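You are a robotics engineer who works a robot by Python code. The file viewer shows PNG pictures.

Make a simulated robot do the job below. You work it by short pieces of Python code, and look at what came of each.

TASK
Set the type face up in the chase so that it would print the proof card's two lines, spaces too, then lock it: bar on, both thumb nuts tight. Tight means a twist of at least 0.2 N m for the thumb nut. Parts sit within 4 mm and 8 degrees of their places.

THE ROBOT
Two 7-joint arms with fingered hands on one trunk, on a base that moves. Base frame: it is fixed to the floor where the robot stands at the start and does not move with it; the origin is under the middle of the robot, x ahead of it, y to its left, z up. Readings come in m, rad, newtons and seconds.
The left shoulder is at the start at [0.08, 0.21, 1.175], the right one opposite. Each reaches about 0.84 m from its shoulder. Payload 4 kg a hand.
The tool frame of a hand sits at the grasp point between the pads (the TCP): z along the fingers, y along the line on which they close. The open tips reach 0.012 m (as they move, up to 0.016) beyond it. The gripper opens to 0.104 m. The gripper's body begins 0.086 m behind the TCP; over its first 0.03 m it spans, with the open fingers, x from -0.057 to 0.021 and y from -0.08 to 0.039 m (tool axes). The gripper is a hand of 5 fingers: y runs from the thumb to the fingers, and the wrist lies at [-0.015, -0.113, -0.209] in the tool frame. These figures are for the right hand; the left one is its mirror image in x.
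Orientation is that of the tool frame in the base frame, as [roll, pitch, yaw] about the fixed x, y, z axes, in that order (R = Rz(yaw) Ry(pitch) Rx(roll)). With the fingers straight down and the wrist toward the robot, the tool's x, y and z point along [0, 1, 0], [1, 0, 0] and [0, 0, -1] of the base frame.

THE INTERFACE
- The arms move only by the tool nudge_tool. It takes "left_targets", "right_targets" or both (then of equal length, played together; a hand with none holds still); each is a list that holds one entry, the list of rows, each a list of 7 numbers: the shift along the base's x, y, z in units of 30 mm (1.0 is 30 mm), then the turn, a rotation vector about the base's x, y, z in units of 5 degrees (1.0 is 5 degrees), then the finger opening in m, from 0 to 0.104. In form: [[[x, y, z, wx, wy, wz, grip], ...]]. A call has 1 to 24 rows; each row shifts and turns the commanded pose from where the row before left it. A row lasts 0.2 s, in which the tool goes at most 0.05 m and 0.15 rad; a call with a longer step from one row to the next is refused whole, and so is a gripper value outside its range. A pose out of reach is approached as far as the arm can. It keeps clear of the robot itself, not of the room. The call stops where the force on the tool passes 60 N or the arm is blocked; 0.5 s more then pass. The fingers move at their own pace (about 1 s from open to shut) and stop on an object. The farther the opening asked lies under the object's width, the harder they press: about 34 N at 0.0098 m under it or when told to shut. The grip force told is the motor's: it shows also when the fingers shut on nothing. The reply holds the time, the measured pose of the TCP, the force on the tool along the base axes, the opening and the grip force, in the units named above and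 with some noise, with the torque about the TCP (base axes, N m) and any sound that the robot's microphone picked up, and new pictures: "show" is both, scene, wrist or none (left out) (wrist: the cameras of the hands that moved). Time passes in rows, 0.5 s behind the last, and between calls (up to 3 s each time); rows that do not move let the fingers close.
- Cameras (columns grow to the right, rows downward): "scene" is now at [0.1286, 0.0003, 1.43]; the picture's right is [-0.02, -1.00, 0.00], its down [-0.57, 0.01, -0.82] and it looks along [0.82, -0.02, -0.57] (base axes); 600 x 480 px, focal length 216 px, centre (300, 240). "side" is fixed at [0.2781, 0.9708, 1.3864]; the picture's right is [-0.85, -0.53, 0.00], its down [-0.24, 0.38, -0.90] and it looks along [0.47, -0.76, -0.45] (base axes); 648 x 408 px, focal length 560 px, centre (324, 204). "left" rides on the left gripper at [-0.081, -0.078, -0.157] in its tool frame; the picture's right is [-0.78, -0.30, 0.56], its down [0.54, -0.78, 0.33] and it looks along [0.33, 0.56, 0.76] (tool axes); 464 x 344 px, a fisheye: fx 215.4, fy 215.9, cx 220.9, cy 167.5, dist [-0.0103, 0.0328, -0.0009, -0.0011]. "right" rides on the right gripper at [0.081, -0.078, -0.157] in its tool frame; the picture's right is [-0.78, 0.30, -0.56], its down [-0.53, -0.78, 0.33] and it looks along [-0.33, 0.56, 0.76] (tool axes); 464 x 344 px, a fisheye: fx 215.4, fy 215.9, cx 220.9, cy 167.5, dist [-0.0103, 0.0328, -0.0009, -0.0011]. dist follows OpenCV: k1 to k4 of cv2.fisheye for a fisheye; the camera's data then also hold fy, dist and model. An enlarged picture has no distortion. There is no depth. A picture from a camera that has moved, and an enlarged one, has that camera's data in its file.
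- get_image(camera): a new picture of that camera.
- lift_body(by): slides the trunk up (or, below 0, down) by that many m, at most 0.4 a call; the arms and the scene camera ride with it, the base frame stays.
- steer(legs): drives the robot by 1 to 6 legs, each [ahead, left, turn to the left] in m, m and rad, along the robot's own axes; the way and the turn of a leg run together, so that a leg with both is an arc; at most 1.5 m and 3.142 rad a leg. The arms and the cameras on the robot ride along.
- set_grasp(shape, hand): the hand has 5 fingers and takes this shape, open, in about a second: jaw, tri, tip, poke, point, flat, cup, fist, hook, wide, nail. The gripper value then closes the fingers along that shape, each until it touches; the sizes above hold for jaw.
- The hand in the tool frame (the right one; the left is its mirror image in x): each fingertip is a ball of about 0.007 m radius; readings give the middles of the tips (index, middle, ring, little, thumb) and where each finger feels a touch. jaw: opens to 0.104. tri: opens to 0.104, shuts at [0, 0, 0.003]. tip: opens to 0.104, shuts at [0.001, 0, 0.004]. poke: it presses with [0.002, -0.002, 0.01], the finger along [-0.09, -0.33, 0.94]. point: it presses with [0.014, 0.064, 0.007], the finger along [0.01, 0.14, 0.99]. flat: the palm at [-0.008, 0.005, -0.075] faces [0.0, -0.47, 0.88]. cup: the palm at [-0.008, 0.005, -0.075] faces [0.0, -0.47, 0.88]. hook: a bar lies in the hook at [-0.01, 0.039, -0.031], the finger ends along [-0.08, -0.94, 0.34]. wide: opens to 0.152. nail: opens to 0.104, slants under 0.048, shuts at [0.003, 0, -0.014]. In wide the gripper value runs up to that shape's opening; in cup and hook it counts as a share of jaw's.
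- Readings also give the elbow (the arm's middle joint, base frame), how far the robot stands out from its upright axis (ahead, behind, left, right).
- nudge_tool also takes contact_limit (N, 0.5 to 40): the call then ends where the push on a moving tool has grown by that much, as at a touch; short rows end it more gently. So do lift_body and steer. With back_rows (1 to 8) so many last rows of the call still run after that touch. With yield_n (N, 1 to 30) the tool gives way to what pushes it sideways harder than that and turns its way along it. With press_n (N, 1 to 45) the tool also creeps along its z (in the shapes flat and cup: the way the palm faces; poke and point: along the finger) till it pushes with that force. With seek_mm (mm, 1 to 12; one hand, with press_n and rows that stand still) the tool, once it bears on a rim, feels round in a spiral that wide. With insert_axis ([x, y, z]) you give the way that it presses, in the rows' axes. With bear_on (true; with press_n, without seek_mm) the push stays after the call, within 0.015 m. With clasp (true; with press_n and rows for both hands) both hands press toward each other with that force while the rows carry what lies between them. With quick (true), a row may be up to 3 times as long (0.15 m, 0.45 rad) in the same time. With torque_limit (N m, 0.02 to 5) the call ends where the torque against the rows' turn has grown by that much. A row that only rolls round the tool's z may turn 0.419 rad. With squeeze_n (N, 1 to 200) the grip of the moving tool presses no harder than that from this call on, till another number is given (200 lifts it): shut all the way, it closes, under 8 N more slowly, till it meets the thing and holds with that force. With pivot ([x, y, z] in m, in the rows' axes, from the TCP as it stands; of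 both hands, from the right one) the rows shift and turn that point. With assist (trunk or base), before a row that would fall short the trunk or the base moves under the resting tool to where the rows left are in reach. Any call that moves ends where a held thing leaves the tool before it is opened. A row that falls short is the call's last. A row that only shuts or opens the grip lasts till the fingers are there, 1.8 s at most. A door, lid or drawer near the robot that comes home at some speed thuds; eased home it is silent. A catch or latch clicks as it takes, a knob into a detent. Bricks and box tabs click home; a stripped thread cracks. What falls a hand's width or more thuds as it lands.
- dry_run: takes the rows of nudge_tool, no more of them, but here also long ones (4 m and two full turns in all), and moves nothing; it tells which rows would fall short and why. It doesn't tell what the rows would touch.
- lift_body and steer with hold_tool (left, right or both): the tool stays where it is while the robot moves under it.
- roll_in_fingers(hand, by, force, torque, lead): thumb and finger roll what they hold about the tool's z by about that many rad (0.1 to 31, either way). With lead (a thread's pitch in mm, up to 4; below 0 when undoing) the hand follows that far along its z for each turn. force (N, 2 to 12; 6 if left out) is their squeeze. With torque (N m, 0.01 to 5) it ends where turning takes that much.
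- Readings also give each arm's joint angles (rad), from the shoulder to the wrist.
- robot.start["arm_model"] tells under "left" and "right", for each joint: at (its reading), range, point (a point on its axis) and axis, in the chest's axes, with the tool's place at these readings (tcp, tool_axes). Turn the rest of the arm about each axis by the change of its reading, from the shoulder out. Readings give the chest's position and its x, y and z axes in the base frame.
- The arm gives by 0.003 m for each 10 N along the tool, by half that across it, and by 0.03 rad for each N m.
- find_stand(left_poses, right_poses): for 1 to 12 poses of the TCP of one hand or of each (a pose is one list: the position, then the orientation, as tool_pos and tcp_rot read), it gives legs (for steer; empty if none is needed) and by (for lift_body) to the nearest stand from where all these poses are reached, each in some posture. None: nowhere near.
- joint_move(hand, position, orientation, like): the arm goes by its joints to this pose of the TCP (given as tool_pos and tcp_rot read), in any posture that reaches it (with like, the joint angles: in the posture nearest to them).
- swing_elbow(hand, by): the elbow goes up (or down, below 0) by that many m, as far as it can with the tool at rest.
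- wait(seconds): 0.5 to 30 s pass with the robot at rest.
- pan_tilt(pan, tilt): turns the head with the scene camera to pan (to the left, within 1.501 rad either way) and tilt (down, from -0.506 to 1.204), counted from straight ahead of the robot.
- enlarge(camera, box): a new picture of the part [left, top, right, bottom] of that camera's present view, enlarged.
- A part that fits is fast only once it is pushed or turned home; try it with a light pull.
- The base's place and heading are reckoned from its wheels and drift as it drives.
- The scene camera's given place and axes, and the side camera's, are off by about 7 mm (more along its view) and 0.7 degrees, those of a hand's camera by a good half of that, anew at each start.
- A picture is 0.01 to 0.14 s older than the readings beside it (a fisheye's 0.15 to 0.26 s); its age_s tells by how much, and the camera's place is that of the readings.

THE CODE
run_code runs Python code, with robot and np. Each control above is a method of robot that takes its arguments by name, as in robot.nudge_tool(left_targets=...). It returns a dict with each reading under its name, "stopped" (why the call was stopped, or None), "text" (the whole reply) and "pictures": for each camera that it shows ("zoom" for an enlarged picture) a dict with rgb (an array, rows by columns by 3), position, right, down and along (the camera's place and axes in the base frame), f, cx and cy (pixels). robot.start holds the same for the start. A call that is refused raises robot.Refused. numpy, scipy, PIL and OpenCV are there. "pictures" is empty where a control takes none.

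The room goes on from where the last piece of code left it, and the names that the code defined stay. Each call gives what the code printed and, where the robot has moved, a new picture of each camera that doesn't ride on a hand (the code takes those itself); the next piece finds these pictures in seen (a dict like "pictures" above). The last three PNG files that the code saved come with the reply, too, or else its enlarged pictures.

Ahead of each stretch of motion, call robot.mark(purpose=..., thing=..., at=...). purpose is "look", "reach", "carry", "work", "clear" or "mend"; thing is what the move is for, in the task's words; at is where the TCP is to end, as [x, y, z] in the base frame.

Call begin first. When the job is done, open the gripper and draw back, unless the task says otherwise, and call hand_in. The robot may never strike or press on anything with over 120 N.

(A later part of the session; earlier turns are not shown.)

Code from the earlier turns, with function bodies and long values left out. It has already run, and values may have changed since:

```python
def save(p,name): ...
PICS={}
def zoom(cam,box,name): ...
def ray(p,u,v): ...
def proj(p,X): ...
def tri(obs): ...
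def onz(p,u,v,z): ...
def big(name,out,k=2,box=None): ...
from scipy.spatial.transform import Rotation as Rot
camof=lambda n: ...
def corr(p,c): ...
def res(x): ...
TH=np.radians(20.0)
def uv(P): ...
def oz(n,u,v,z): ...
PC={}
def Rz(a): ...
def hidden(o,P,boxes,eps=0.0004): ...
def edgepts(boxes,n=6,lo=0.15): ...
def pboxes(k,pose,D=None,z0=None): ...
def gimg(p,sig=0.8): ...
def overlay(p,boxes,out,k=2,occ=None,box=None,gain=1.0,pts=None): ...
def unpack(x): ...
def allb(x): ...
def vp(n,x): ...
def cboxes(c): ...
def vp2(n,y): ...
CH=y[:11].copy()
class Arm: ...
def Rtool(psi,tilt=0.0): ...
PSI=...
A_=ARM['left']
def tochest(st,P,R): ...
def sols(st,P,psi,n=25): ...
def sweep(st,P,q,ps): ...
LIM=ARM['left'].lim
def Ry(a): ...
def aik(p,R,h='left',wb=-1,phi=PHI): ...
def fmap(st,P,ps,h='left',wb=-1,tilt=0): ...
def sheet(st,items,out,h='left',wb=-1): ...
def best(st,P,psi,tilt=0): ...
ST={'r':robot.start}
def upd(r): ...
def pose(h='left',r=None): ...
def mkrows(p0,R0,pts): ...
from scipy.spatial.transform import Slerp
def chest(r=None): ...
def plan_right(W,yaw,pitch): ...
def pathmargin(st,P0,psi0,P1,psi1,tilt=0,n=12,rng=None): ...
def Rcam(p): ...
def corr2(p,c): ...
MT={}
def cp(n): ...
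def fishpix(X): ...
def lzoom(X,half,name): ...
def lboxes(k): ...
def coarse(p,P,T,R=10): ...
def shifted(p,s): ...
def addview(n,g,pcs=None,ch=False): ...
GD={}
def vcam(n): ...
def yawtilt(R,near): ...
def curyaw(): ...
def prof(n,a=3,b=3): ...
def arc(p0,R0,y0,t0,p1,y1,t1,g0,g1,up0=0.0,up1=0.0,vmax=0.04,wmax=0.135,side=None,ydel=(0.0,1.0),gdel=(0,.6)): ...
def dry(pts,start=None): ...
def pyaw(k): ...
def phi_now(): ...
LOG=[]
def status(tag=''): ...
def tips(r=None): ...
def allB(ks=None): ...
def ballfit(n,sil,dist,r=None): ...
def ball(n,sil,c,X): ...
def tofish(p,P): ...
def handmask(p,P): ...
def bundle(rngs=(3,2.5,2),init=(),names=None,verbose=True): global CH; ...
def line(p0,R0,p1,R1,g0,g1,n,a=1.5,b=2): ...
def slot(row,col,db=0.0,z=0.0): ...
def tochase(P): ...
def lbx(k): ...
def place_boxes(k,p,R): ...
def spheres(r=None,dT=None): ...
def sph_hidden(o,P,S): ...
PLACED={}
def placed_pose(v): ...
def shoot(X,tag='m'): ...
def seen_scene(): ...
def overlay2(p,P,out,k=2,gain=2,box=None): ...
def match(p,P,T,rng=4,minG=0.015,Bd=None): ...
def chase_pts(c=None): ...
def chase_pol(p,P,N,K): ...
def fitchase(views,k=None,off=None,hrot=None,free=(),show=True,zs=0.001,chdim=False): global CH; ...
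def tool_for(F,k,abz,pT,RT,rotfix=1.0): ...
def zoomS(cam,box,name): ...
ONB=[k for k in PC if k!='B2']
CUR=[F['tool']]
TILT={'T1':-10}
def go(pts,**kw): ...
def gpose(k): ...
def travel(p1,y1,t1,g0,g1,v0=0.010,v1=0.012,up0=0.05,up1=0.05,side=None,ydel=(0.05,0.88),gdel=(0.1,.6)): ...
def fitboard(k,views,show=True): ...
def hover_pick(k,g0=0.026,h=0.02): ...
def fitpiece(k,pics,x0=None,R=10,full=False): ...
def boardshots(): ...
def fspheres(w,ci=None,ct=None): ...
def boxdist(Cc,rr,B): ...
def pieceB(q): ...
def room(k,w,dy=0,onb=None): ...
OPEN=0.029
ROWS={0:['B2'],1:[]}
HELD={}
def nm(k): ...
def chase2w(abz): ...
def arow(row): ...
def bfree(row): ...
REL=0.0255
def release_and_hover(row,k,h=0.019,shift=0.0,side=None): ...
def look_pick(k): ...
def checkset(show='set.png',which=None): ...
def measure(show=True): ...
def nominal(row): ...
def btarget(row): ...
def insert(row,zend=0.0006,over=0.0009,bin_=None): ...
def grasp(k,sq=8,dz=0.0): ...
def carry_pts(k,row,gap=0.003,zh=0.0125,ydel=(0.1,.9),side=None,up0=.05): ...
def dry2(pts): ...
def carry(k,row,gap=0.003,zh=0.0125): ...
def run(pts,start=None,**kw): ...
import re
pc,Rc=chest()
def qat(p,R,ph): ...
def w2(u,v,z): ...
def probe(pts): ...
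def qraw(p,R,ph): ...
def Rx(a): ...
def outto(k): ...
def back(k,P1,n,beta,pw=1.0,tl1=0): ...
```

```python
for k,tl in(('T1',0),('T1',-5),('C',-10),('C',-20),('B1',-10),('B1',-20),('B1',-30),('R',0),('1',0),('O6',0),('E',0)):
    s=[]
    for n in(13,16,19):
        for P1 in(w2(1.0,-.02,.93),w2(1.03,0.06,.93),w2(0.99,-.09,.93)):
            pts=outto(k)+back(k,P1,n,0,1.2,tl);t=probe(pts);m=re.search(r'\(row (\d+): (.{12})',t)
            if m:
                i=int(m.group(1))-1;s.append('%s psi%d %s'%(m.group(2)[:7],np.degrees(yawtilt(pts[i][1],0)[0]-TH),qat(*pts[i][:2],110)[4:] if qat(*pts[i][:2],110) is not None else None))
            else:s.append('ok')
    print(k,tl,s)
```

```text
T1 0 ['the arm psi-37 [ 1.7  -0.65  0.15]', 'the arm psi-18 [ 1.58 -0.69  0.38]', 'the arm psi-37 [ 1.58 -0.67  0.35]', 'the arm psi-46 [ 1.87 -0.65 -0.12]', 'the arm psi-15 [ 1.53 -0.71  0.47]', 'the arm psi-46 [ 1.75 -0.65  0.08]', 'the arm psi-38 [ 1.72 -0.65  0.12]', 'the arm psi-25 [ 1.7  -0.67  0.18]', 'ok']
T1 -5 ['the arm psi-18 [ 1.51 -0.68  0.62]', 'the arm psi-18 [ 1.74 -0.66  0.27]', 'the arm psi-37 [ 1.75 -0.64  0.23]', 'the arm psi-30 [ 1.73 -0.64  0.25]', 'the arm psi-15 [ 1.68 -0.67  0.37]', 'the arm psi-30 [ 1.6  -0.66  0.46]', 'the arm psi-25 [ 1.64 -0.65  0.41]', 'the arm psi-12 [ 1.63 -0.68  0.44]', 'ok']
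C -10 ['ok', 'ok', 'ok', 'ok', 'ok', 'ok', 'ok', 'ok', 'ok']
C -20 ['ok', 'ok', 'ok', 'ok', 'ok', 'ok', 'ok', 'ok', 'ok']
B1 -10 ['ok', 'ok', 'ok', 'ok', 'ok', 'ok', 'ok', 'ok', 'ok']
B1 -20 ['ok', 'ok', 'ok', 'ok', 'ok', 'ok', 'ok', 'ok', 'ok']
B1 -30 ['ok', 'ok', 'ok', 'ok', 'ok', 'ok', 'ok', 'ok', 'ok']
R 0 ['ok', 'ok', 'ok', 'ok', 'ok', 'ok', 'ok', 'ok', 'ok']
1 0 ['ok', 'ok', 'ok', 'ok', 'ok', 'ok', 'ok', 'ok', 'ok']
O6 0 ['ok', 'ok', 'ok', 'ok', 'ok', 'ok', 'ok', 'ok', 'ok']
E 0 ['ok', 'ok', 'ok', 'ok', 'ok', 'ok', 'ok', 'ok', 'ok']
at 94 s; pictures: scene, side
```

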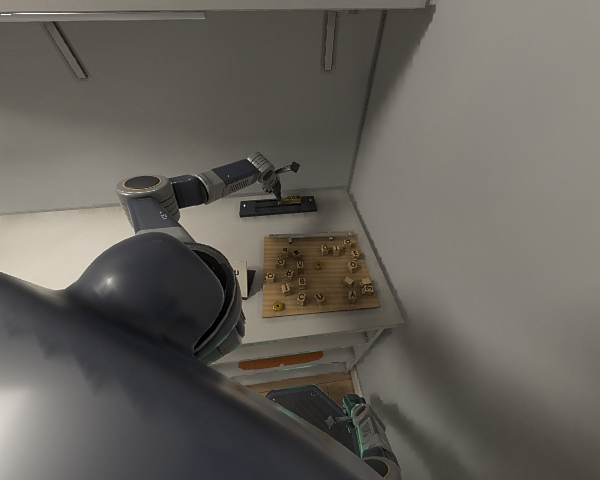

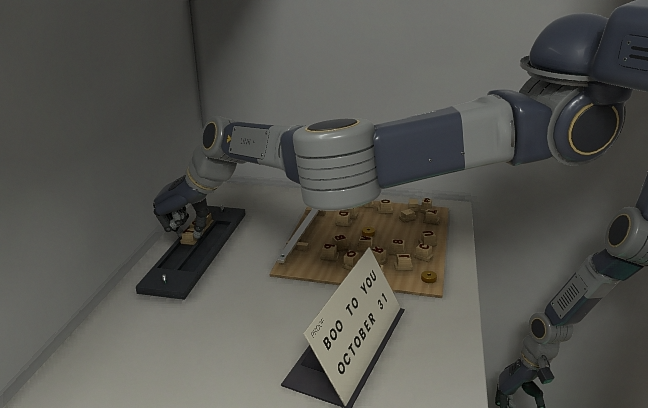

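```python
def chain(P,psi0,dpsi,n,tl=0):
    pts=[(CUR[0][0]+[0,0,.05],CUR[0][1],0),(w2(.82,-.08,.93),Rtool(TH),0),(P+[0,0,.02],Rtool(TH+np.radians(psi0/2)),0)]+[(P,Rtool(TH+np.radians(psi0+dpsi*i),np.radians(tl)),0) for i in range(n)]
    t=probe(pts);m=re.search(r'\(row (\d+):',t);print(uv(P),psi0,dpsi,t[:170],(psi0+dpsi*(int(m.group(1))-4),qat(*pts[int(m.group(1))-1][:2],100)) if m else '')
chain(w2(.618,-.1586,.906),-11,-10,20);chain(w2(.645,-.157,.879),-78,-10,14);chain(w2(.645,-.101,.9),-7,-10,20);chain(w2(.6955,-.19,.895),0,-10,20)
# how far must the hand have turned for the return to fail?
for far in(-190,-205,-215,-225,-235,-246):
    PSI['X']=far;PC['X']=np.r_[PC['T1'][:2],TH+np.radians(far)];s=[]
    for tlo in(0,-10):
        TILT['X']=tlo
        for n in(13,16,19):
            t=probe(outto('X')+back('X',w2(1.0,-.02,.93),n,0,1.2,0));m=re.search(r'\(row (\d+): (.{12})',t);s.append('ok' if not m else m.group(1)+m.group(2))
    print(far,s)
del PSI['X'],PC['X'],TILT['X']
```

```text
[ 0.618  -0.1586  0.906 ] -11 -10 every row is in reach 
[ 0.645 -0.157  0.879] -78 -10 every row is in reach 
[ 0.645 -0.101  0.9  ] -7 -10 every row is in reach 
[ 0.6955 -0.19    0.895 ] 0 -10 every row is in reach 
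-190 ['ok', 'ok', 'ok', 'ok', 'ok', 'ok']
-205 ['ok', 'ok', 'ok', 'ok', 'ok', 'ok']
-215 ['ok', 'ok', 'ok', 'ok', '19the arm woul', 'ok']
-225 ['ok', '19the arm woul', 'ok', '16the arm woul', '19the arm woul', '21the arm woul']
-235 ['ok', '19the arm woul', '21the arm woul', 'ok', '19the arm woul', '21the arm woul']
-246 ['16the arm woul', '18the arm woul', '21the arm woul', '16the arm woul', '18the arm woul', '21the arm woul']
at 94 s; pictures: scene, side
```

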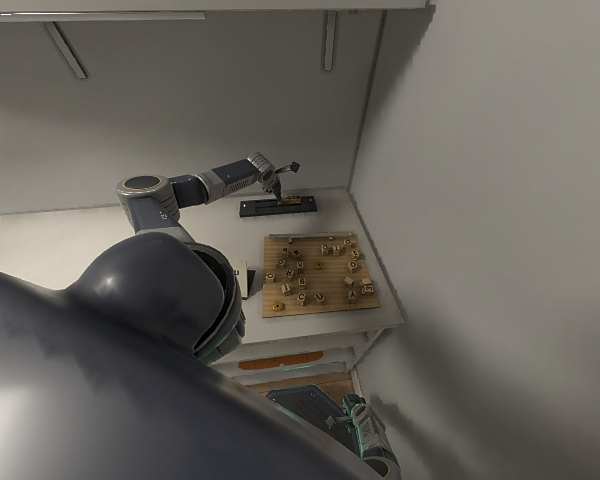

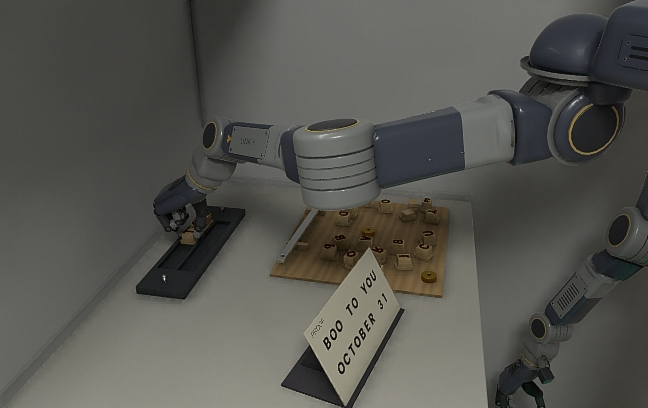

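```python
def phi_of(q):
    t,R,P,A=A_.fk(q);S=P[1];W=P[5];E=P[3];a=(W-S)/np.linalg.norm(W-S);dn=np.array([0,0,-1.]);dn-=(dn@a)*a;dn/=np.linalg.norm(dn);sd=np.cross(a,dn);e=E-S
    return np.degrees(np.arctan2(e@sd,e@dn))
def simulate(q,pts,w=np.ones(7),sub=4,start=None):
    q=np.array(q,float);out=[q.copy()];t,R,_,_=A_.fk(q);p0,R0=pc+Rc@t,Rc@R
    dp,dR=(p0-start[0],R0@start[1].T) if start else (0,np.eye(3))
    for p1,R1,_ in pts:
        p1=p1+dp;R1=dR@R1;S=Slerp([0,1],Rot.from_matrix([R0,R1]))
        for a in np.linspace(0,1,sub+1)[1:]:
            pt=Rc.T@(p0+(p1-p0)*a-pc);Rt=Rc.T@S(a).as_matrix()
            for _ in range(3):
                t,R,P,A=A_.fk(q);e=np.r_[pt-t,0.3*Rot.from_matrix(Rt@R.T).as_rotvec()];J=np.vstack([np.cross(A,t-P).T,0.3*A.T]);ww=w.copy()
                for _2 in range(2):
                    Jw=J*ww;dq=ww*(Jw.T@np.linalg.solve(Jw@Jw.T+1e-5*np.eye(6),e));bad=(q+dq<LIM[:,0]+.03)|(q+dq>LIM[:,1]-.03)
                    if not bad.any():break
                    ww[bad]=1e-3
                q=q+dq
        p0,R0=p1,R1;out.append(q.copy())
    return np.array(out)
def Lg(t): return [l for l in LOG if l['t']==t][0]
def replay(t0,t1,y0,y1,**kw):
    a,b=Lg(t0),Lg(t1);pa,Ra=pose('left',a);pb,Rb=pose('left',b);ya,ta=yawtilt(Ra,TH+np.radians(y0));yb,tb=yawtilt(Rb,TH+np.radians(y1))
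    pts=arc(pa,Ra,ya,ta,pb,yb,tb,0,0,.06,.045,**kw);Q=simulate(a['left_joint angles'],pts,start=(pa,Ra))
    print(t0,t1,'phi sim',np.round([phi_of(q) for q in Q[::max(1,len(Q)//10)]]+[phi_of(Q[-1])]),'real',round(phi_of(np.array(b['left_joint angles']))),'q6 min',np.round(np.abs(Q[:,5]).min(),2))
replay(20.8,24.1,0,0);replay(28.1,31.3,0,-72,ydel=(.05,.88));replay(34.7,39.3,-78,0,ydel=(.1,.9));replay(47.9,52.1,0,0);replay(68.9,77.4,0,-246,ydel=(.05,.88));replay(79.5,89.8,-246,0,ydel=(.08,.7))
```

```text
20.8 24.1 phi sim [ 98.  98.  99. 101. 102. 103. 103. 104. 104. 103. 103. 103. 102. 101. 101. 101.] real 100 q6 min 0.97
28.1 31.3 phi sim [100. 100. 100. 100. 100.  99.  99.  99.  99.  98.  98.  98.  98.  97.  96.  96.] real 97 q6 min 0.77
34.7 39.3 phi sim [95. 96. 98. 98. 99. 99. 99. 99. 99. 99. 99. 99. 99. 99. 99. 99.] real 100 q6 min 0.74
47.9 52.1 phi sim [ 98.  98. 100. 101. 103. 103. 104. 104. 104. 103. 103. 102. 101. 101. 101.] real 101 q6 min 0.93
68.9 77.4 phi sim [102. 100.  93.  84.  79.  78.  80.  83. 110. 116. 118. 119. 119.] real 113 q6 min 0.81
79.5 89.8 phi sim [112. 112. 110. 108. 106. 105. 104. 105. 110. 119. 139. 149. 141. 141.] real 39 q6 min 0.2
at 94 s; pictures: none, as the robot has not moved
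```

```python
def pitch(pts,beta,y0):
    if not beta:return pts
    out=[];y=y0;n=len(pts);Y=[]
    for p,R,g in pts:y=yawtilt(R,y)[0];Y.append(np.degrees(y-TH))
    Y=np.array(Y);ends=np.clip(np.minimum(np.abs(Y-np.degrees(y0-TH)),np.abs(Y-Y[-1]))/55,0,1)
    b=beta*np.exp(-((Y+70)/60)**2)*np.sin(ends*np.pi/2)
    return [(p,R@Rx(np.radians(a)),g) for (p,R,g),a in zip(pts,b)]
def judge(pts,q0=None):
    Q=simulate(ST['r']['left_joint angles'] if q0 is None else q0,pts,start=CUR[0],sub=3);ph=np.array([phi_of(q) for q in Q]);ez=np.array([A_.fk(q)[2][3][2]+pc[2] for q in Q])
    return dict(Q=Q,pmax=ph.max(),pmin=ph.min(),pend=ph[-1],q6=(-Q[:,5]).min(),ez=ez.min(),dq=np.abs(np.diff(Q,axis=0)).max(),mar=np.minimum(Q-LIM[:,0],LIM[:,1]-Q).min())
def fmt(j): return 'phi %d..%d end %d q6 %.2f ez %.2f dq %.2f mar %.2f'%(j['pmin'],j['pmax'],j['pend'],j['q6'],j['ez'],j['dq'],j['mar'])
sv=(CUR[0],ST['yaw'])
qc=np.array(Lg(68.9)['left_joint angles'])
for k in('O5','O6','O1','O2','S2','S3','3','E','T2','B1','Y','1','C','R','U'):
    Tc=(w2(1.0,-.03,.88),Rtool(CH[2]));qc=qraw(*Tc,100);CUR[0]=Tc;ST['yaw']=CH[2]
    p1,R1=gpose(k);pts=travel(p1+[0,0,.03],pyaw(k),0,0,0,v0=.012,v1=0,up1=.025)+[(p1,R1,0)];j=judge(pts,qc);print(k,'out',fmt(j))
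    CUR[0]=(p1,R1);ST['yaw']=pyaw(k)
    for beta in(0,15):
        for yd in((.08,.7),(.1,.9)):
            pts=pitch(travel(Tc[0]+[0,0,.03],CH[2],0,0,0,v0=.012,v1=0,up1=.03,ydel=yd),beta,pyaw(k));print('     back',beta,yd,fmt(judge(pts,j['Q'][-1])))
CUR[0],ST['yaw']=sv
```

```text
O5 out phi 82..100 end 82 q6 0.82 ez 1.10 dq 0.20 mar 0.16
     back 0 (0.08, 0.7) phi 82..95 end 94 q6 0.84 ez 1.10 dq 0.21 mar 0.13
     back 0 (0.1, 0.9) phi 82..100 end 100 q6 0.81 ez 1.10 dq 0.19 mar 0.16
     back 15 (0.08, 0.7) phi 82..102 end 101 q6 0.95 ez 1.10 dq 0.19 mar 0.16
     back 15 (0.1, 0.9) phi 82..105 end 105 q6 0.90 ez 1.10 dq 0.19 mar 0.16
O6 out phi 84..107 end 107 q6 0.81 ez 1.13 dq 0.20 mar 0.03
     back 0 (0.08, 0.7) phi 107..133 end 124 q6 0.26 ez 1.21 dq 0.49 mar 0.03
     back 0 (0.1, 0.9) phi 107..147 end 147 q6 0.26 ez 1.21 dq 0.37 mar 0.03
     back 15 (0.08, 0.7) phi 107..135 end 130 q6 0.49 ez 1.21 dq 0.29 mar 0.03
     back 15 (0.1, 0.9) phi 107..149 end 148 q6 0.39 ez 1.21 dq 0.28 mar 0.03
O1 out phi 82..100 end 82 q6 0.84 ez 1.11 dq 0.16 mar 0.56
     back 0 (0.08, 0.7) phi 82..99 end 99 q6 0.83 ez 1.11 dq 0.18 mar 0.52
     back 0 (0.1, 0.9) phi 82..101 end 100 q6 0.83 ez 1.11 dq 0.16 mar 0.53
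     back 15 (0.08, 0.7) phi 82..108 end 107 q6 0.93 ez 1.11 dq 0.17 mar 0.43
     back 15 (0.1, 0.9) phi 82..107 end 106 q6 0.92 ez 1.11 dq 0.17 mar 0.47
O2 out phi 80..100 end 81 q6 0.83 ez 1.11 dq 0.18 mar 0.39
     back 0 (0.08, 0.7) phi 80..96 end 96 q6 0.85 ez 1.11 dq 0.19 mar 0.42
     back 0 (0.1, 0.9) phi 80..100 end 100 q6 0.83 ez 1.11 dq 0.18 mar 0.40
     back 15 (0.08, 0.7) phi 80..105 end 104 q6 0.95 ez 1.11 dq 0.18 mar 0.42
     back 15 (0.1, 0.9) phi 80..105 end 105 q6 0.92 ez 1.11 dq 0.19 mar 0.40
S2 out phi 82..100 end 82 q6 0.82 ez 1.10 dq 0.17 mar 0.51
     back 0 (0.08, 0.7) phi 82..94 end 93 q6 0.83 ez 1.10 dq 0.18 mar 0.55
     back 0 (0.1, 0.9) phi 82..100 end 99 q6 0.82 ez 1.10 dq 0.16 mar 0.51
     back 15 (0.08, 0.7) phi 82..106 end 105 q6 0.95 ez 1.10 dq 0.17 mar 0.42
     back 15 (0.1, 0.9) phi 82..107 end 107 q6 0.91 ez 1.10 dq 0.17 mar 0.46
S3 out phi 95..100 end 95 q6 0.76 ez 1.15 dq 0.11 mar 0.53
     back 0 (0.08, 0.7) phi 95..96 end 95 q6 0.76 ez 1.15 dq 0.12 mar 0.56
     back 0 (0.1, 0.9) phi 95..99 end 99 q6 0.76 ez 1.15 dq 0.12 mar 0.52
     back 15 (0.08, 0.7) phi 95..103 end 102 q6 0.76 ez 1.15 dq 0.12 mar 0.45
     back 15 (0.1, 0.9) phi 95..105 end 104 q6 0.76 ez 1.15 dq 0.10 mar 0.45
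3 out phi 94..100 end 94 q6 0.72 ez 1.15 dq 0.10 mar 0.53
     back 0 (0.08, 0.7) phi 94..96 end 94 q6 0.72 ez 1.15 dq 0.15 mar 0.55
     back 0 (0.1, 0.9) phi 94..99 end 99 q6 0.72 ez 1.15 dq 0.12 mar 0.52
     back 15 (0.08, 0.7) phi 94..106 end 105 q6 0.72 ez 1.15 dq 0.14 mar 0.41
     back 15 (0.1, 0.9) phi 94..107 end 107 q6 0.72 ez 1.15 dq 0.12 mar 0.43
E out phi 79..100 end 81 q6 0.83 ez 1.11 dq 0.19 mar 0.27
     back 0 (0.08, 0.7) phi 79..98 end 97 q6 0.84 ez 1.11 dq 0.20 mar 0.30
     back 0 (0.1, 0.9) phi 79..101 end 101 q6 0.83 ez 1.11 dq 0.18 mar 0.28
     back 15 (0.08, 0.7) phi 80..106 end 105 q6 0.95 ez 1.11 dq 0.19 mar 0.30
     back 15 (0.1, 0.9) phi 80..105 end 105 q6 0.92 ez 1.11 dq 0.19 mar 0.28
T2 out phi 78..100 end 83 q6 0.83 ez 1.12 dq 0.20 mar 0.10
     back 0 (0.08, 0.7) phi 78..97 end 96 q6 0.86 ez 1.12 dq 0.20 mar 0.13
     back 0 (0.1, 0.9) phi 78..101 end 100 q6 0.83 ez 1.12 dq 0.20 mar 0.11
     back 15 (0.08, 0.7) phi 80..103 end 102 q6 0.97 ez 1.12 dq 0.19 mar 0.13
     back 15 (0.1, 0.9) phi 80..104 end 104 q6 0.93 ez 1.12 dq 0.21 mar 0.11
B1 out phi 80..100 end 80 q6 0.83 ez 1.10 dq 0.21 mar 0.43
     back 0 (0.08, 0.7) phi 79..95 end 94 q6 0.86 ez 1.10 dq 0.21 mar 0.34
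     back 0 (0.1, 0.9) phi 79..100 end 100 q6 0.83 ez 1.10 dq 0.20 mar 0.41
     back 15 (0.08, 0.7) phi 80..101 end 100 q6 0.98 ez 1.10 dq 0.19 mar 0.46
     back 15 (0.1, 0.9) phi 80..104 end 104 q6 0.92 ez 1.10 dq 0.20 mar 0.45
Y out phi 80..100 end 82 q6 0.82 ez 1.11 dq 0.18 mar 0.34
     back 0 (0.08, 0.7) phi 81..93 end 92 q6 0.86 ez 1.11 dq 0.18 mar 0.38
     back 0 (0.1, 0.9) phi 81..99 end 99 q6 0.82 ez 1.11 dq 0.18 mar 0.36
     back 15 (0.08, 0.7) phi 81..104 end 102 q6 0.97 ez 1.11 dq 0.17 mar 0.38
     back 15 (0.1, 0.9) phi 81..105 end 105 q6 0.92 ez 1.11 dq 0.18 mar 0.36
1 out phi 81..100 end 82 q6 0.82 ez 1.10 dq 0.20 mar 0.32
     back 0 (0.08, 0.7) phi 80..91 end 90 q6 0.88 ez 1.10 dq 0.20 mar 0.13
     back 0 (0.1, 0.9) phi 81..99 end 99 q6 0.82 ez 1.10 dq 0.20 mar 0.27
     back 15 (0.08, 0.7) phi 81..97 end 96 q6 1.02 ez 1.10 dq 0.18 mar 0.29
     back 15 (0.1, 0.9) phi 82..102 end 102 q6 0.93 ez 1.10 dq 0.19 mar 0.35
C out phi 80..100 end 83 q6 0.82 ez 1.10 dq 0.20 mar 0.16
     back 0 (0.08, 0.7) phi 80..90 end 89 q6 0.89 ez 1.10 dq 0.20 mar 0.19
     back 0 (0.1, 0.9) phi 80..99 end 99 q6 0.82 ez 1.10 dq 0.20 mar 0.17
     back 15 (0.08, 0.7) phi 81..97 end 96 q6 1.03 ez 1.10 dq 0.18 mar 0.19
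     back 15 (0.1, 0.9) phi 81..102 end 102 q6 0.93 ez 1.10 dq 0.20 mar 0.17
R out phi 79..100 end 86 q6 0.82 ez 1.12 dq 0.22 mar 0.03
     back 0 (0.08, 0.7) phi 81..96 end 95 q6 0.83 ez 1.12 dq 0.22 mar 0.06
     back 0 (0.1, 0.9) phi 81..105 end 105 q6 0.78 ez 1.12 dq 0.22 mar 0.05
     back 15 (0.08, 0.7) phi 82..101 end 100 q6 0.97 ez 1.12 dq 0.20 mar 0.06
     back 15 (0.1, 0.9) phi 83..106 end 106 q6 0.89 ez 1.12 dq 0.22 mar 0.05
U out phi 95..101 end 98 q6 0.95 ez 1.17 dq 0.23 mar 0.03
     back 0 (0.08, 0.7) phi 98..109 end 107 q6 0.93 ez 1.17 dq 0.22 mar 0.05
     back 0 (0.1, 0.9) phi 98..108 end 106 q6 0.94 ez 1.17 dq 0.20 mar 0.05
     back 15 (0.08, 0.7) phi 98..108 end 106 q6 0.94 ez 1.17 dq 0.22 mar 0.05
     back 15 (0.1, 0.9) phi 98..108 end 106 q6 0.94 ez 1.17 dq 0.20 mar 0.05
at 94 s; pictures: none, as the robot has not moved
```

```python
zoom('side',[290,235,410,355],'sd_card2');zoom('scene',[200,240,290,312],'sc_card2')
big('sd_card2','a.png',1);big('sc_card2','b.png',1)
```

```text
at 94 s; pictures: sc_card2.png, a.png, b.png
```

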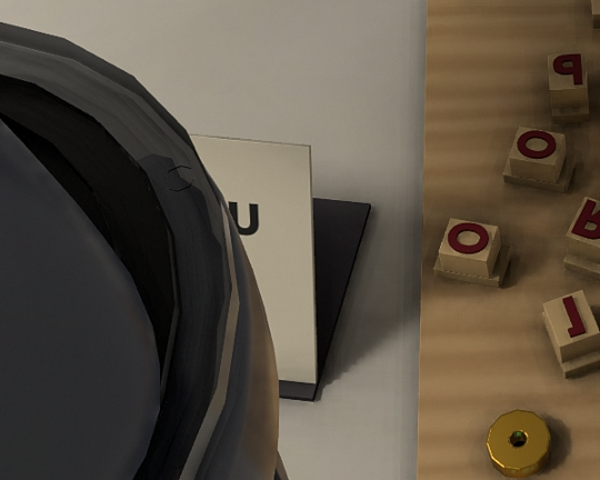

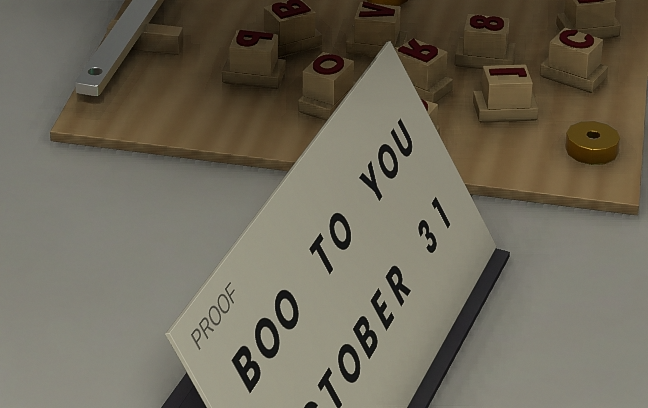

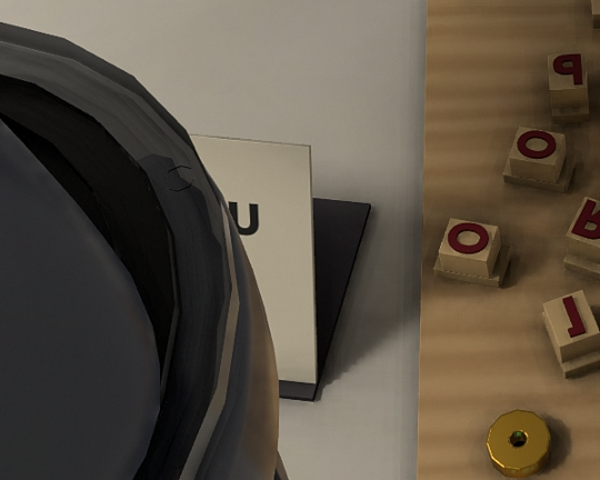

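```python
sd=cp('sd_card2');sc=corr2(PICS['sc_card2'],MT['scene']+GD['s3'])
cTR=tri([(sd,390,41),(sc,310,145)])[0];cBR=tri([(sd,496,248),(sc,316,383)])[0];cTL=onz(sd,166,334,cTR[2]);print(uv(cTR),uv(cBR),uv(cTL))
CARD=np.array([cTR+(cBR-cTR)*a+(cTL-cTR)*b for a in np.linspace(0,1,14) for b in np.linspace(0,1,30)])
HS=[]
def cap(a,b,r0,r1,n=6):
    for s in np.linspace(0,1,n):HS.append((np.array(a)*(1-s)+np.array(b)*s,r0*(1-s)+r1*s))
cap((0,-.023,.003),(0,-.035,-.015),.009,.011);cap((0,-.035,-.015),(0,-.043,-.05),.011,.013);cap((0,-.043,-.05),(0,-.046,-.09),.014,.022)
cap((0,.022,.004),(0,.036,-.03),.008,.01);cap((0,.036,-.03),(0,.03,-.085),.01,.012)
for x_ in(.012,.028,.045):cap((x_,.03,-.085),(x_,.03,-.042),.01,.01);cap((x_,.03,-.042),(x_,0,-.038),.01,.009)
for x_ in(-.005,.02,.042):cap((x_,.025,-.09),(x_,-.055,-.112),.015,.02)
cap((.015,-.07,-.152),(.015,-.113,-.209),.045,.055);cap((-.081,-.078,-.157),(-.085,-.085,-.18),.027,.03)
HC=np.array([h[0] for h in HS]);HR=np.array([h[1] for h in HS])
def clear(pts):
    dc=dw=db=9
    for p,R,_ in pts:
        Cc=p+HC@R.T;dc=min(dc,(np.linalg.norm(Cc[:,None]-CARD[None],axis=2)-HR[:,None]).min());U=Cc@Rz(TH)
        dw=min(dw,(U[:,1]-HR+0.322).min());db=min(db,(1.092-U[:,0]-HR).min())
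    return np.round([dc,dw,db],3)
sv=(CUR[0],ST['yaw'])
for k,tls in(('O6',(0,-10,-15,-20,-25)),('O5',(0,)),('1',(0,)),('R',(0,)),('C',(0,)),('E',(0,)),('3',(0,)),('S3',(0,)),('O1',(0,)),('O2',(0,)),('Y',(0,)),('U',(0,))):
  for tl in tls:
    TILT[k]=tl;Tc=(w2(1.03,0.0,.88),Rtool(CH[2]));qc=qraw(*Tc,96);CUR[0]=Tc;ST['yaw']=CH[2]
    p1,R1=gpose(k);pts=travel(p1+[0,0,.03],pyaw(k),np.radians(tl),0,0,v0=.012,v1=0,up1=.025)+[(p1,R1,0)];j=judge(pts,qc);print(k,tl,'out',fmt(j),clear(pts))
    if k=='O6':
        CUR[0]=(p1,R1);ST['yaw']=pyaw(k);pts=travel(Tc[0]+[0,0,.03],CH[2],np.radians(tl),0,0,v0=.012,v1=0,up1=.03,ydel=(.1,.9));print('     back',fmt(judge(pts,j['Q'][-1])),clear(pts))
  del TILT[k]
CUR[0],ST['yaw']=sv
```

```text
[0.6815 0.0788 0.9491] [0.628  0.0913 0.853 ] [0.7301 0.2945 0.9491]
O6 0 out phi 35..95 end 35 q6 0.86 ez 0.93 dq 0.27 mar 0.03 [-0.002  0.206  0.016]
     back phi 35..45 end 45 q6 1.29 ez 0.93 dq 0.13 mar 0.03 [0.001 0.206 0.016]
O6 -10 out phi 79..95 end 79 q6 0.87 ez 1.09 dq 0.20 mar 0.07 [0.009 0.206 0.016]
     back phi 79..95 end 95 q6 0.82 ez 1.09 dq 0.18 mar 0.07 [0.01  0.239 0.016]
O6 -15 out phi 78..95 end 78 q6 0.87 ez 1.08 dq 0.19 mar 0.12 [0.015 0.206 0.016]
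     back phi 78..95 end 95 q6 0.75 ez 1.08 dq 0.19 mar 0.12 [0.015 0.256 0.016]
O6 -20 out phi 77..95 end 78 q6 0.87 ez 1.08 dq 0.19 mar 0.17 [0.018 0.206 0.016]
     back phi 77..94 end 94 q6 0.69 ez 1.08 dq 0.20 mar 0.17 [0.02  0.272 0.016]
O6 -25 out phi 76..95 end 77 q6 0.87 ez 1.07 dq 0.20 mar 0.23 [0.021 0.206 0.016]
     back phi 76..93 end 93 q6 0.64 ez 1.07 dq 0.21 mar 0.23 [0.024 0.282 0.016]
O5 0 out phi 79..95 end 79 q6 0.87 ez 1.09 dq 0.18 mar 0.16 [0.052 0.206 0.016]
1 0 out phi 78..95 end 79 q6 0.86 ez 1.09 dq 0.19 mar 0.30 [0.06  0.206 0.016]
R 0 out phi 76..95 end 86 q6 0.86 ez 1.12 dq 0.20 mar 0.03 [0.085 0.171 0.016]
C 0 out phi 77..95 end 80 q6 0.86 ez 1.10 dq 0.19 mar 0.13 [0.101 0.152 0.016]
E 0 out phi 76..95 end 79 q6 0.87 ez 1.11 dq 0.18 mar 0.26 [0.196 0.015 0.016]
3 0 out phi 90..96 end 90 q6 0.77 ez 1.14 dq 0.11 mar 0.53 [0.177 0.027 0.016]
S3 0 out phi 91..96 end 91 q6 0.81 ez 1.14 dq 0.13 mar 0.56 [0.181 0.023 0.016]
O1 0 out phi 79..95 end 79 q6 0.88 ez 1.10 dq 0.14 mar 0.61 [0.209 0.037 0.016]
O2 0 out phi 77..95 end 79 q6 0.87 ez 1.10 dq 0.17 mar 0.36 [0.178 0.034 0.016]
Y 0 out phi 78..96 end 80 q6 0.86 ez 1.10 dq 0.17 mar 0.31 [0.152 0.039 0.016]
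U 0 out phi 94..99 end 98 q6 0.92 ez 1.15 dq 0.24 mar 0.04 [0.107 0.073 0.016]
at 94 s; pictures: none, as the robot has not moved
```

```python
TILT['O6']=-20
def good(j,c): return j['pmin']>=68 and j['pmax']<=118 and j['ez']>=1.06 and j['mar']>=0.05 and c[0]>=0.012 and c[1]>=0.012 and c[2]>=0.010
def vet(pts):
    j=judge(pts);c=clear(pts);ok,d=dry2(pts);return ok and good(j,c),fmt(j)+' '+str(c)+('' if ok else d)
def release(row):
    kk=HELD['k'];T0=ST['aim'][:2];CUR[0]=T0
    PLACED[kk]=np.array([arow(row),nominal(row),0,0,0,0]);ROWS[row].append(kk);HELD['k']=None
    robot.mark(purpose='clear',thing=nm(kk),at=(T0[0]+[0,0,.02]).tolist())
    return go([(*T0,REL)])
def hover(k,h=0.019,g0=None):
    p1,R1=gpose(k);z=np.array([0,0,1.]);tl=np.radians(TILT.get(k,0));g0=g0 or REL
    for yd in((0.05,0.88),(0.1,.95),(.08,.8)):
        pts=travel(p1+z*(h+.012),pyaw(k),tl,g0,g0,v0=.012,v1=0,up1=0.025,ydel=yd)
        pts=[(p,R,g0 if i<3 else OPEN) for i,(p,R,g) in enumerate(pts)]+[(p1+z*(h+d),R1,OPEN) for d in(.003,.0004,0)]
        ok,d=vet(pts+[(p1,R1,OPEN)]);print(k,d)
        if ok:break
    else:return False
    robot.mark(purpose='reach',thing=nm(k),at=p1.tolist());r=go(pts);status('hover '+k)
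    return look_pick(k) and not r['stopped']
def carry(k,row,gap=0.003,zh=0.0125):
    for yd in((0.1,.9),(0.08,.8),(0.08,.7),(0.08,.6)):
        pts,at=carry_pts(k,row,gap,zh,ydel=yd);ok,d=vet(pts);print('  carry',d)
        if ok:break
    else:return None
    robot.mark(purpose='carry',thing=nm(k),at=at.tolist());r=go(pts);status('carried')
    if k in ONB:ONB.remove(k)
    if r['stopped'] or r['left_gripper_width']<.012:return None
    return measure()
release(0)
if hover('O6'):checkset()
```

```text
O6 phi 77..95 end 77 q6 0.81 ez 1.08 dq 0.20 mar 0.16 [0.018 0.214 0.018]
hover O6 t 99.5 pos [0.6753 0.0223 0.8993] err mm [-2.  -0.4  1.7] rot [ 0.13  0.29 -0.38] F [-0.6, -0.5, -0.1] w 0.0265 0.1 phi 80.0
  board fit rms 0.47 736 cam d [0.3 0.2 0.8] [0.03 0.06 0.  ] true-aim [-1.8  0.8  2.9] [ 0.09  0.3  -0.33]
  piece O6 moved mm [ 0.  -0.1] 0.1 rms 0.47 81
at 100 s; pictures: scene, side, board.png, set.png
```

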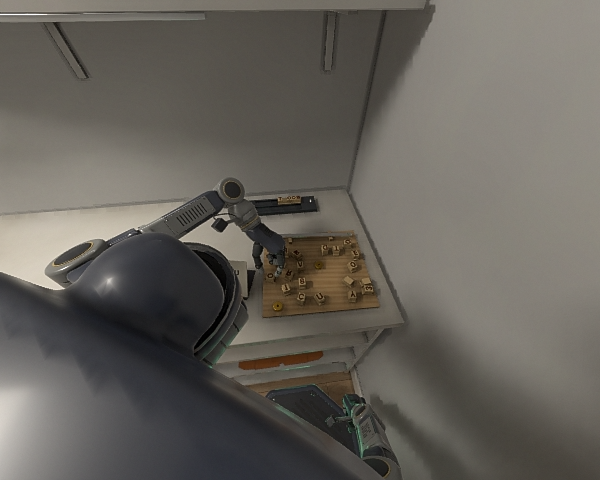

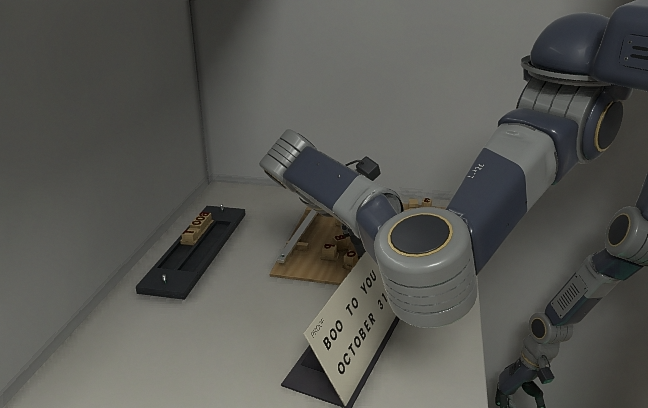

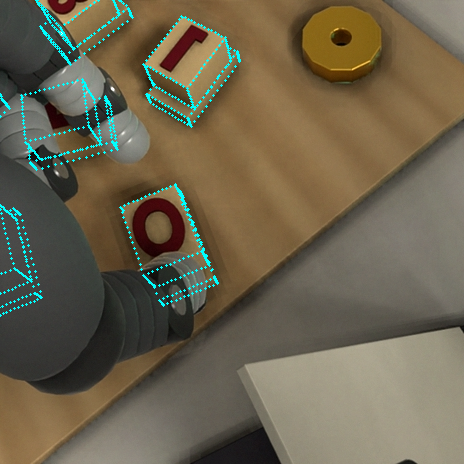

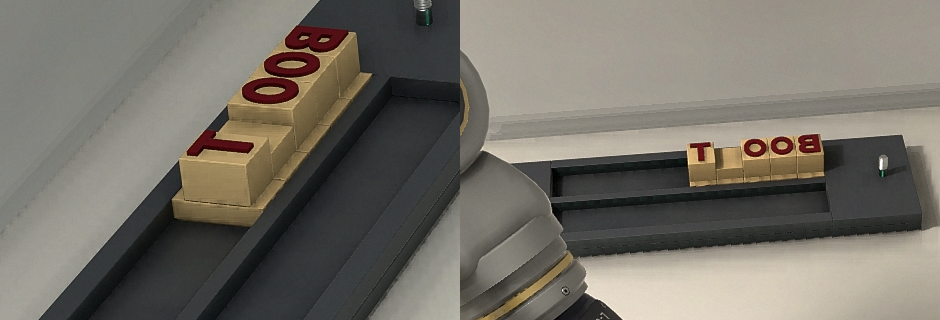

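```python
if grasp('O6'):F=carry('O6',0)
```

```text
tips [[0.0002, 0.021, 0.0044], [0.0001, -0.0227, 0.0035]]
grasp t 101.8 pos [0.6769 0.0219 0.8778] err mm [-0.3 -0.9 -0.8] rot [ 0.2  -0.22  0.23] F [-0.9, -0.2, 0.4] w 0.0163 8.0 phi 80.0
  touch [[-0.0011, 0.0096, 0.0044], None, None, None, [0.0007, -0.0114, 0.0039]]
  off [ 5.9 -1.1 21.3]
  carry phi 77..94 end 93 q6 0.66 ez 1.08 dq 0.20 mar 0.16 [0.019 0.273 0.017]
carried t 106.5 pos [ 1.0295 -0.0002  0.8887] err mm [ 0.6 -1.1 -3.2] rot [-0.06  0.01  0.19] F [-0.1, 0.5, -0.6] w 0.0163 8.1 phi 96.00000000000001
  fit rms 0.34 tool d [-0.   0.2  2.3] [-0.04 -0.19  0.2 ] px [ 0.4 -0.5  0.   0.1] 
  held O6 abz [18.12 11.49 10.41] rot [ 2.5  0.2 -0.7] in tool [ 6.7 -1.5 22.6] [ 0.6 22.6  0.9] 
  set T1 [17.9  -8.04  0.03] [0.7 1.4 0.9] 
  true-aim [-0.2  0.5 -0.6]
at 107 s; pictures: scene, side, fit.png
```

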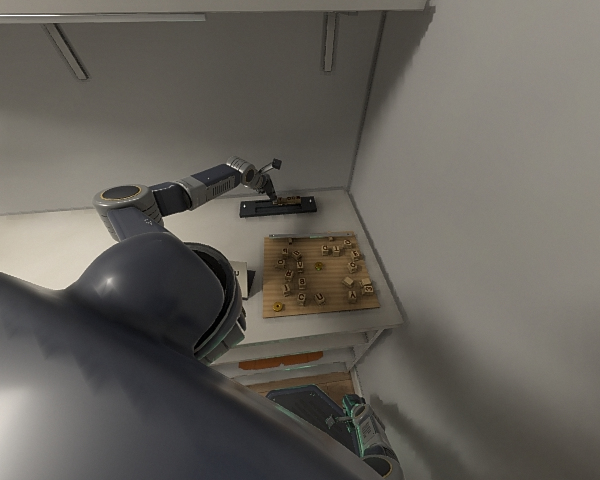

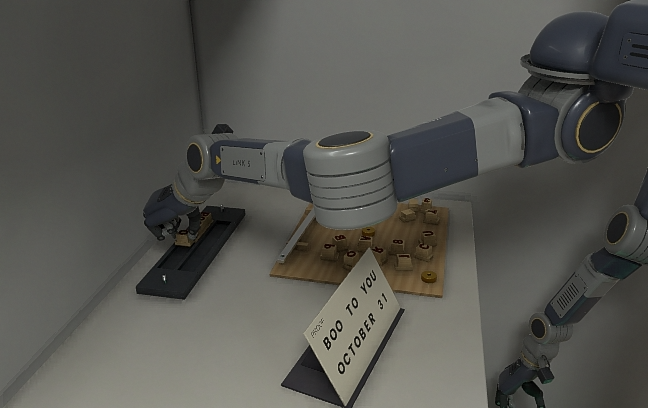

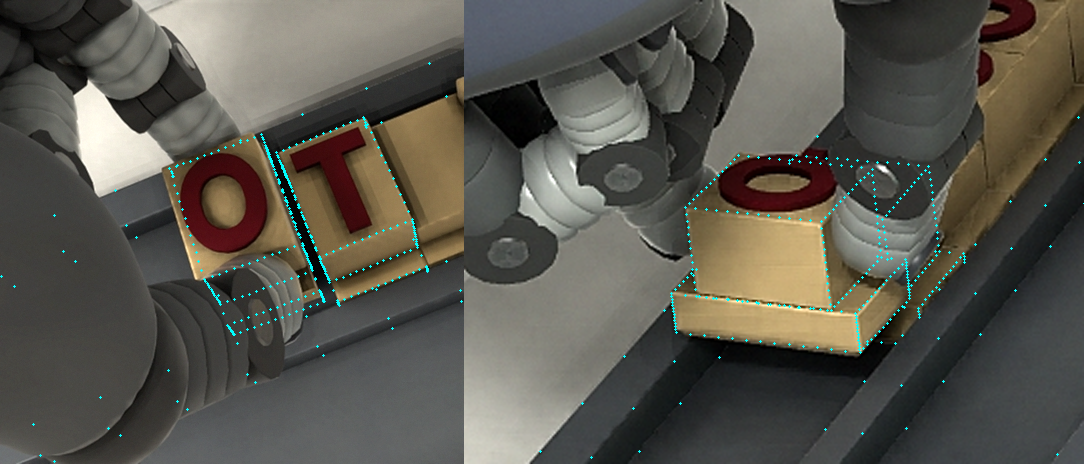

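```python
vs=['l_m1','l_m0','sd_m','sc_m']
def showfit(F,n,out,gain=2):
    B=[b for q in F['O'] for b in place_boxes(q,*F['O'][q])]+cboxes(CH);overlay(F['cams'][n],B,out,gain=gain)
showfit(F,'l_m1','a.png');showfit(F,'sc_m','b.png',1.5)
print({k:np.round(v[:3]*1000,1) for k,v in PLACED.items()})
```

```text
{'B2': array([ 18.2, -82.4,   0.9]), 'O3': array([ 18.5, -64. ,   0. ]), 'O4': array([ 18.5, -46.3,   0. ]), 'S1': array([ 18.9, -28.4,   0. ]), 'T1': array([17.9, -8. , -0. ])}
at 107 s; pictures: a.png, b.png
```

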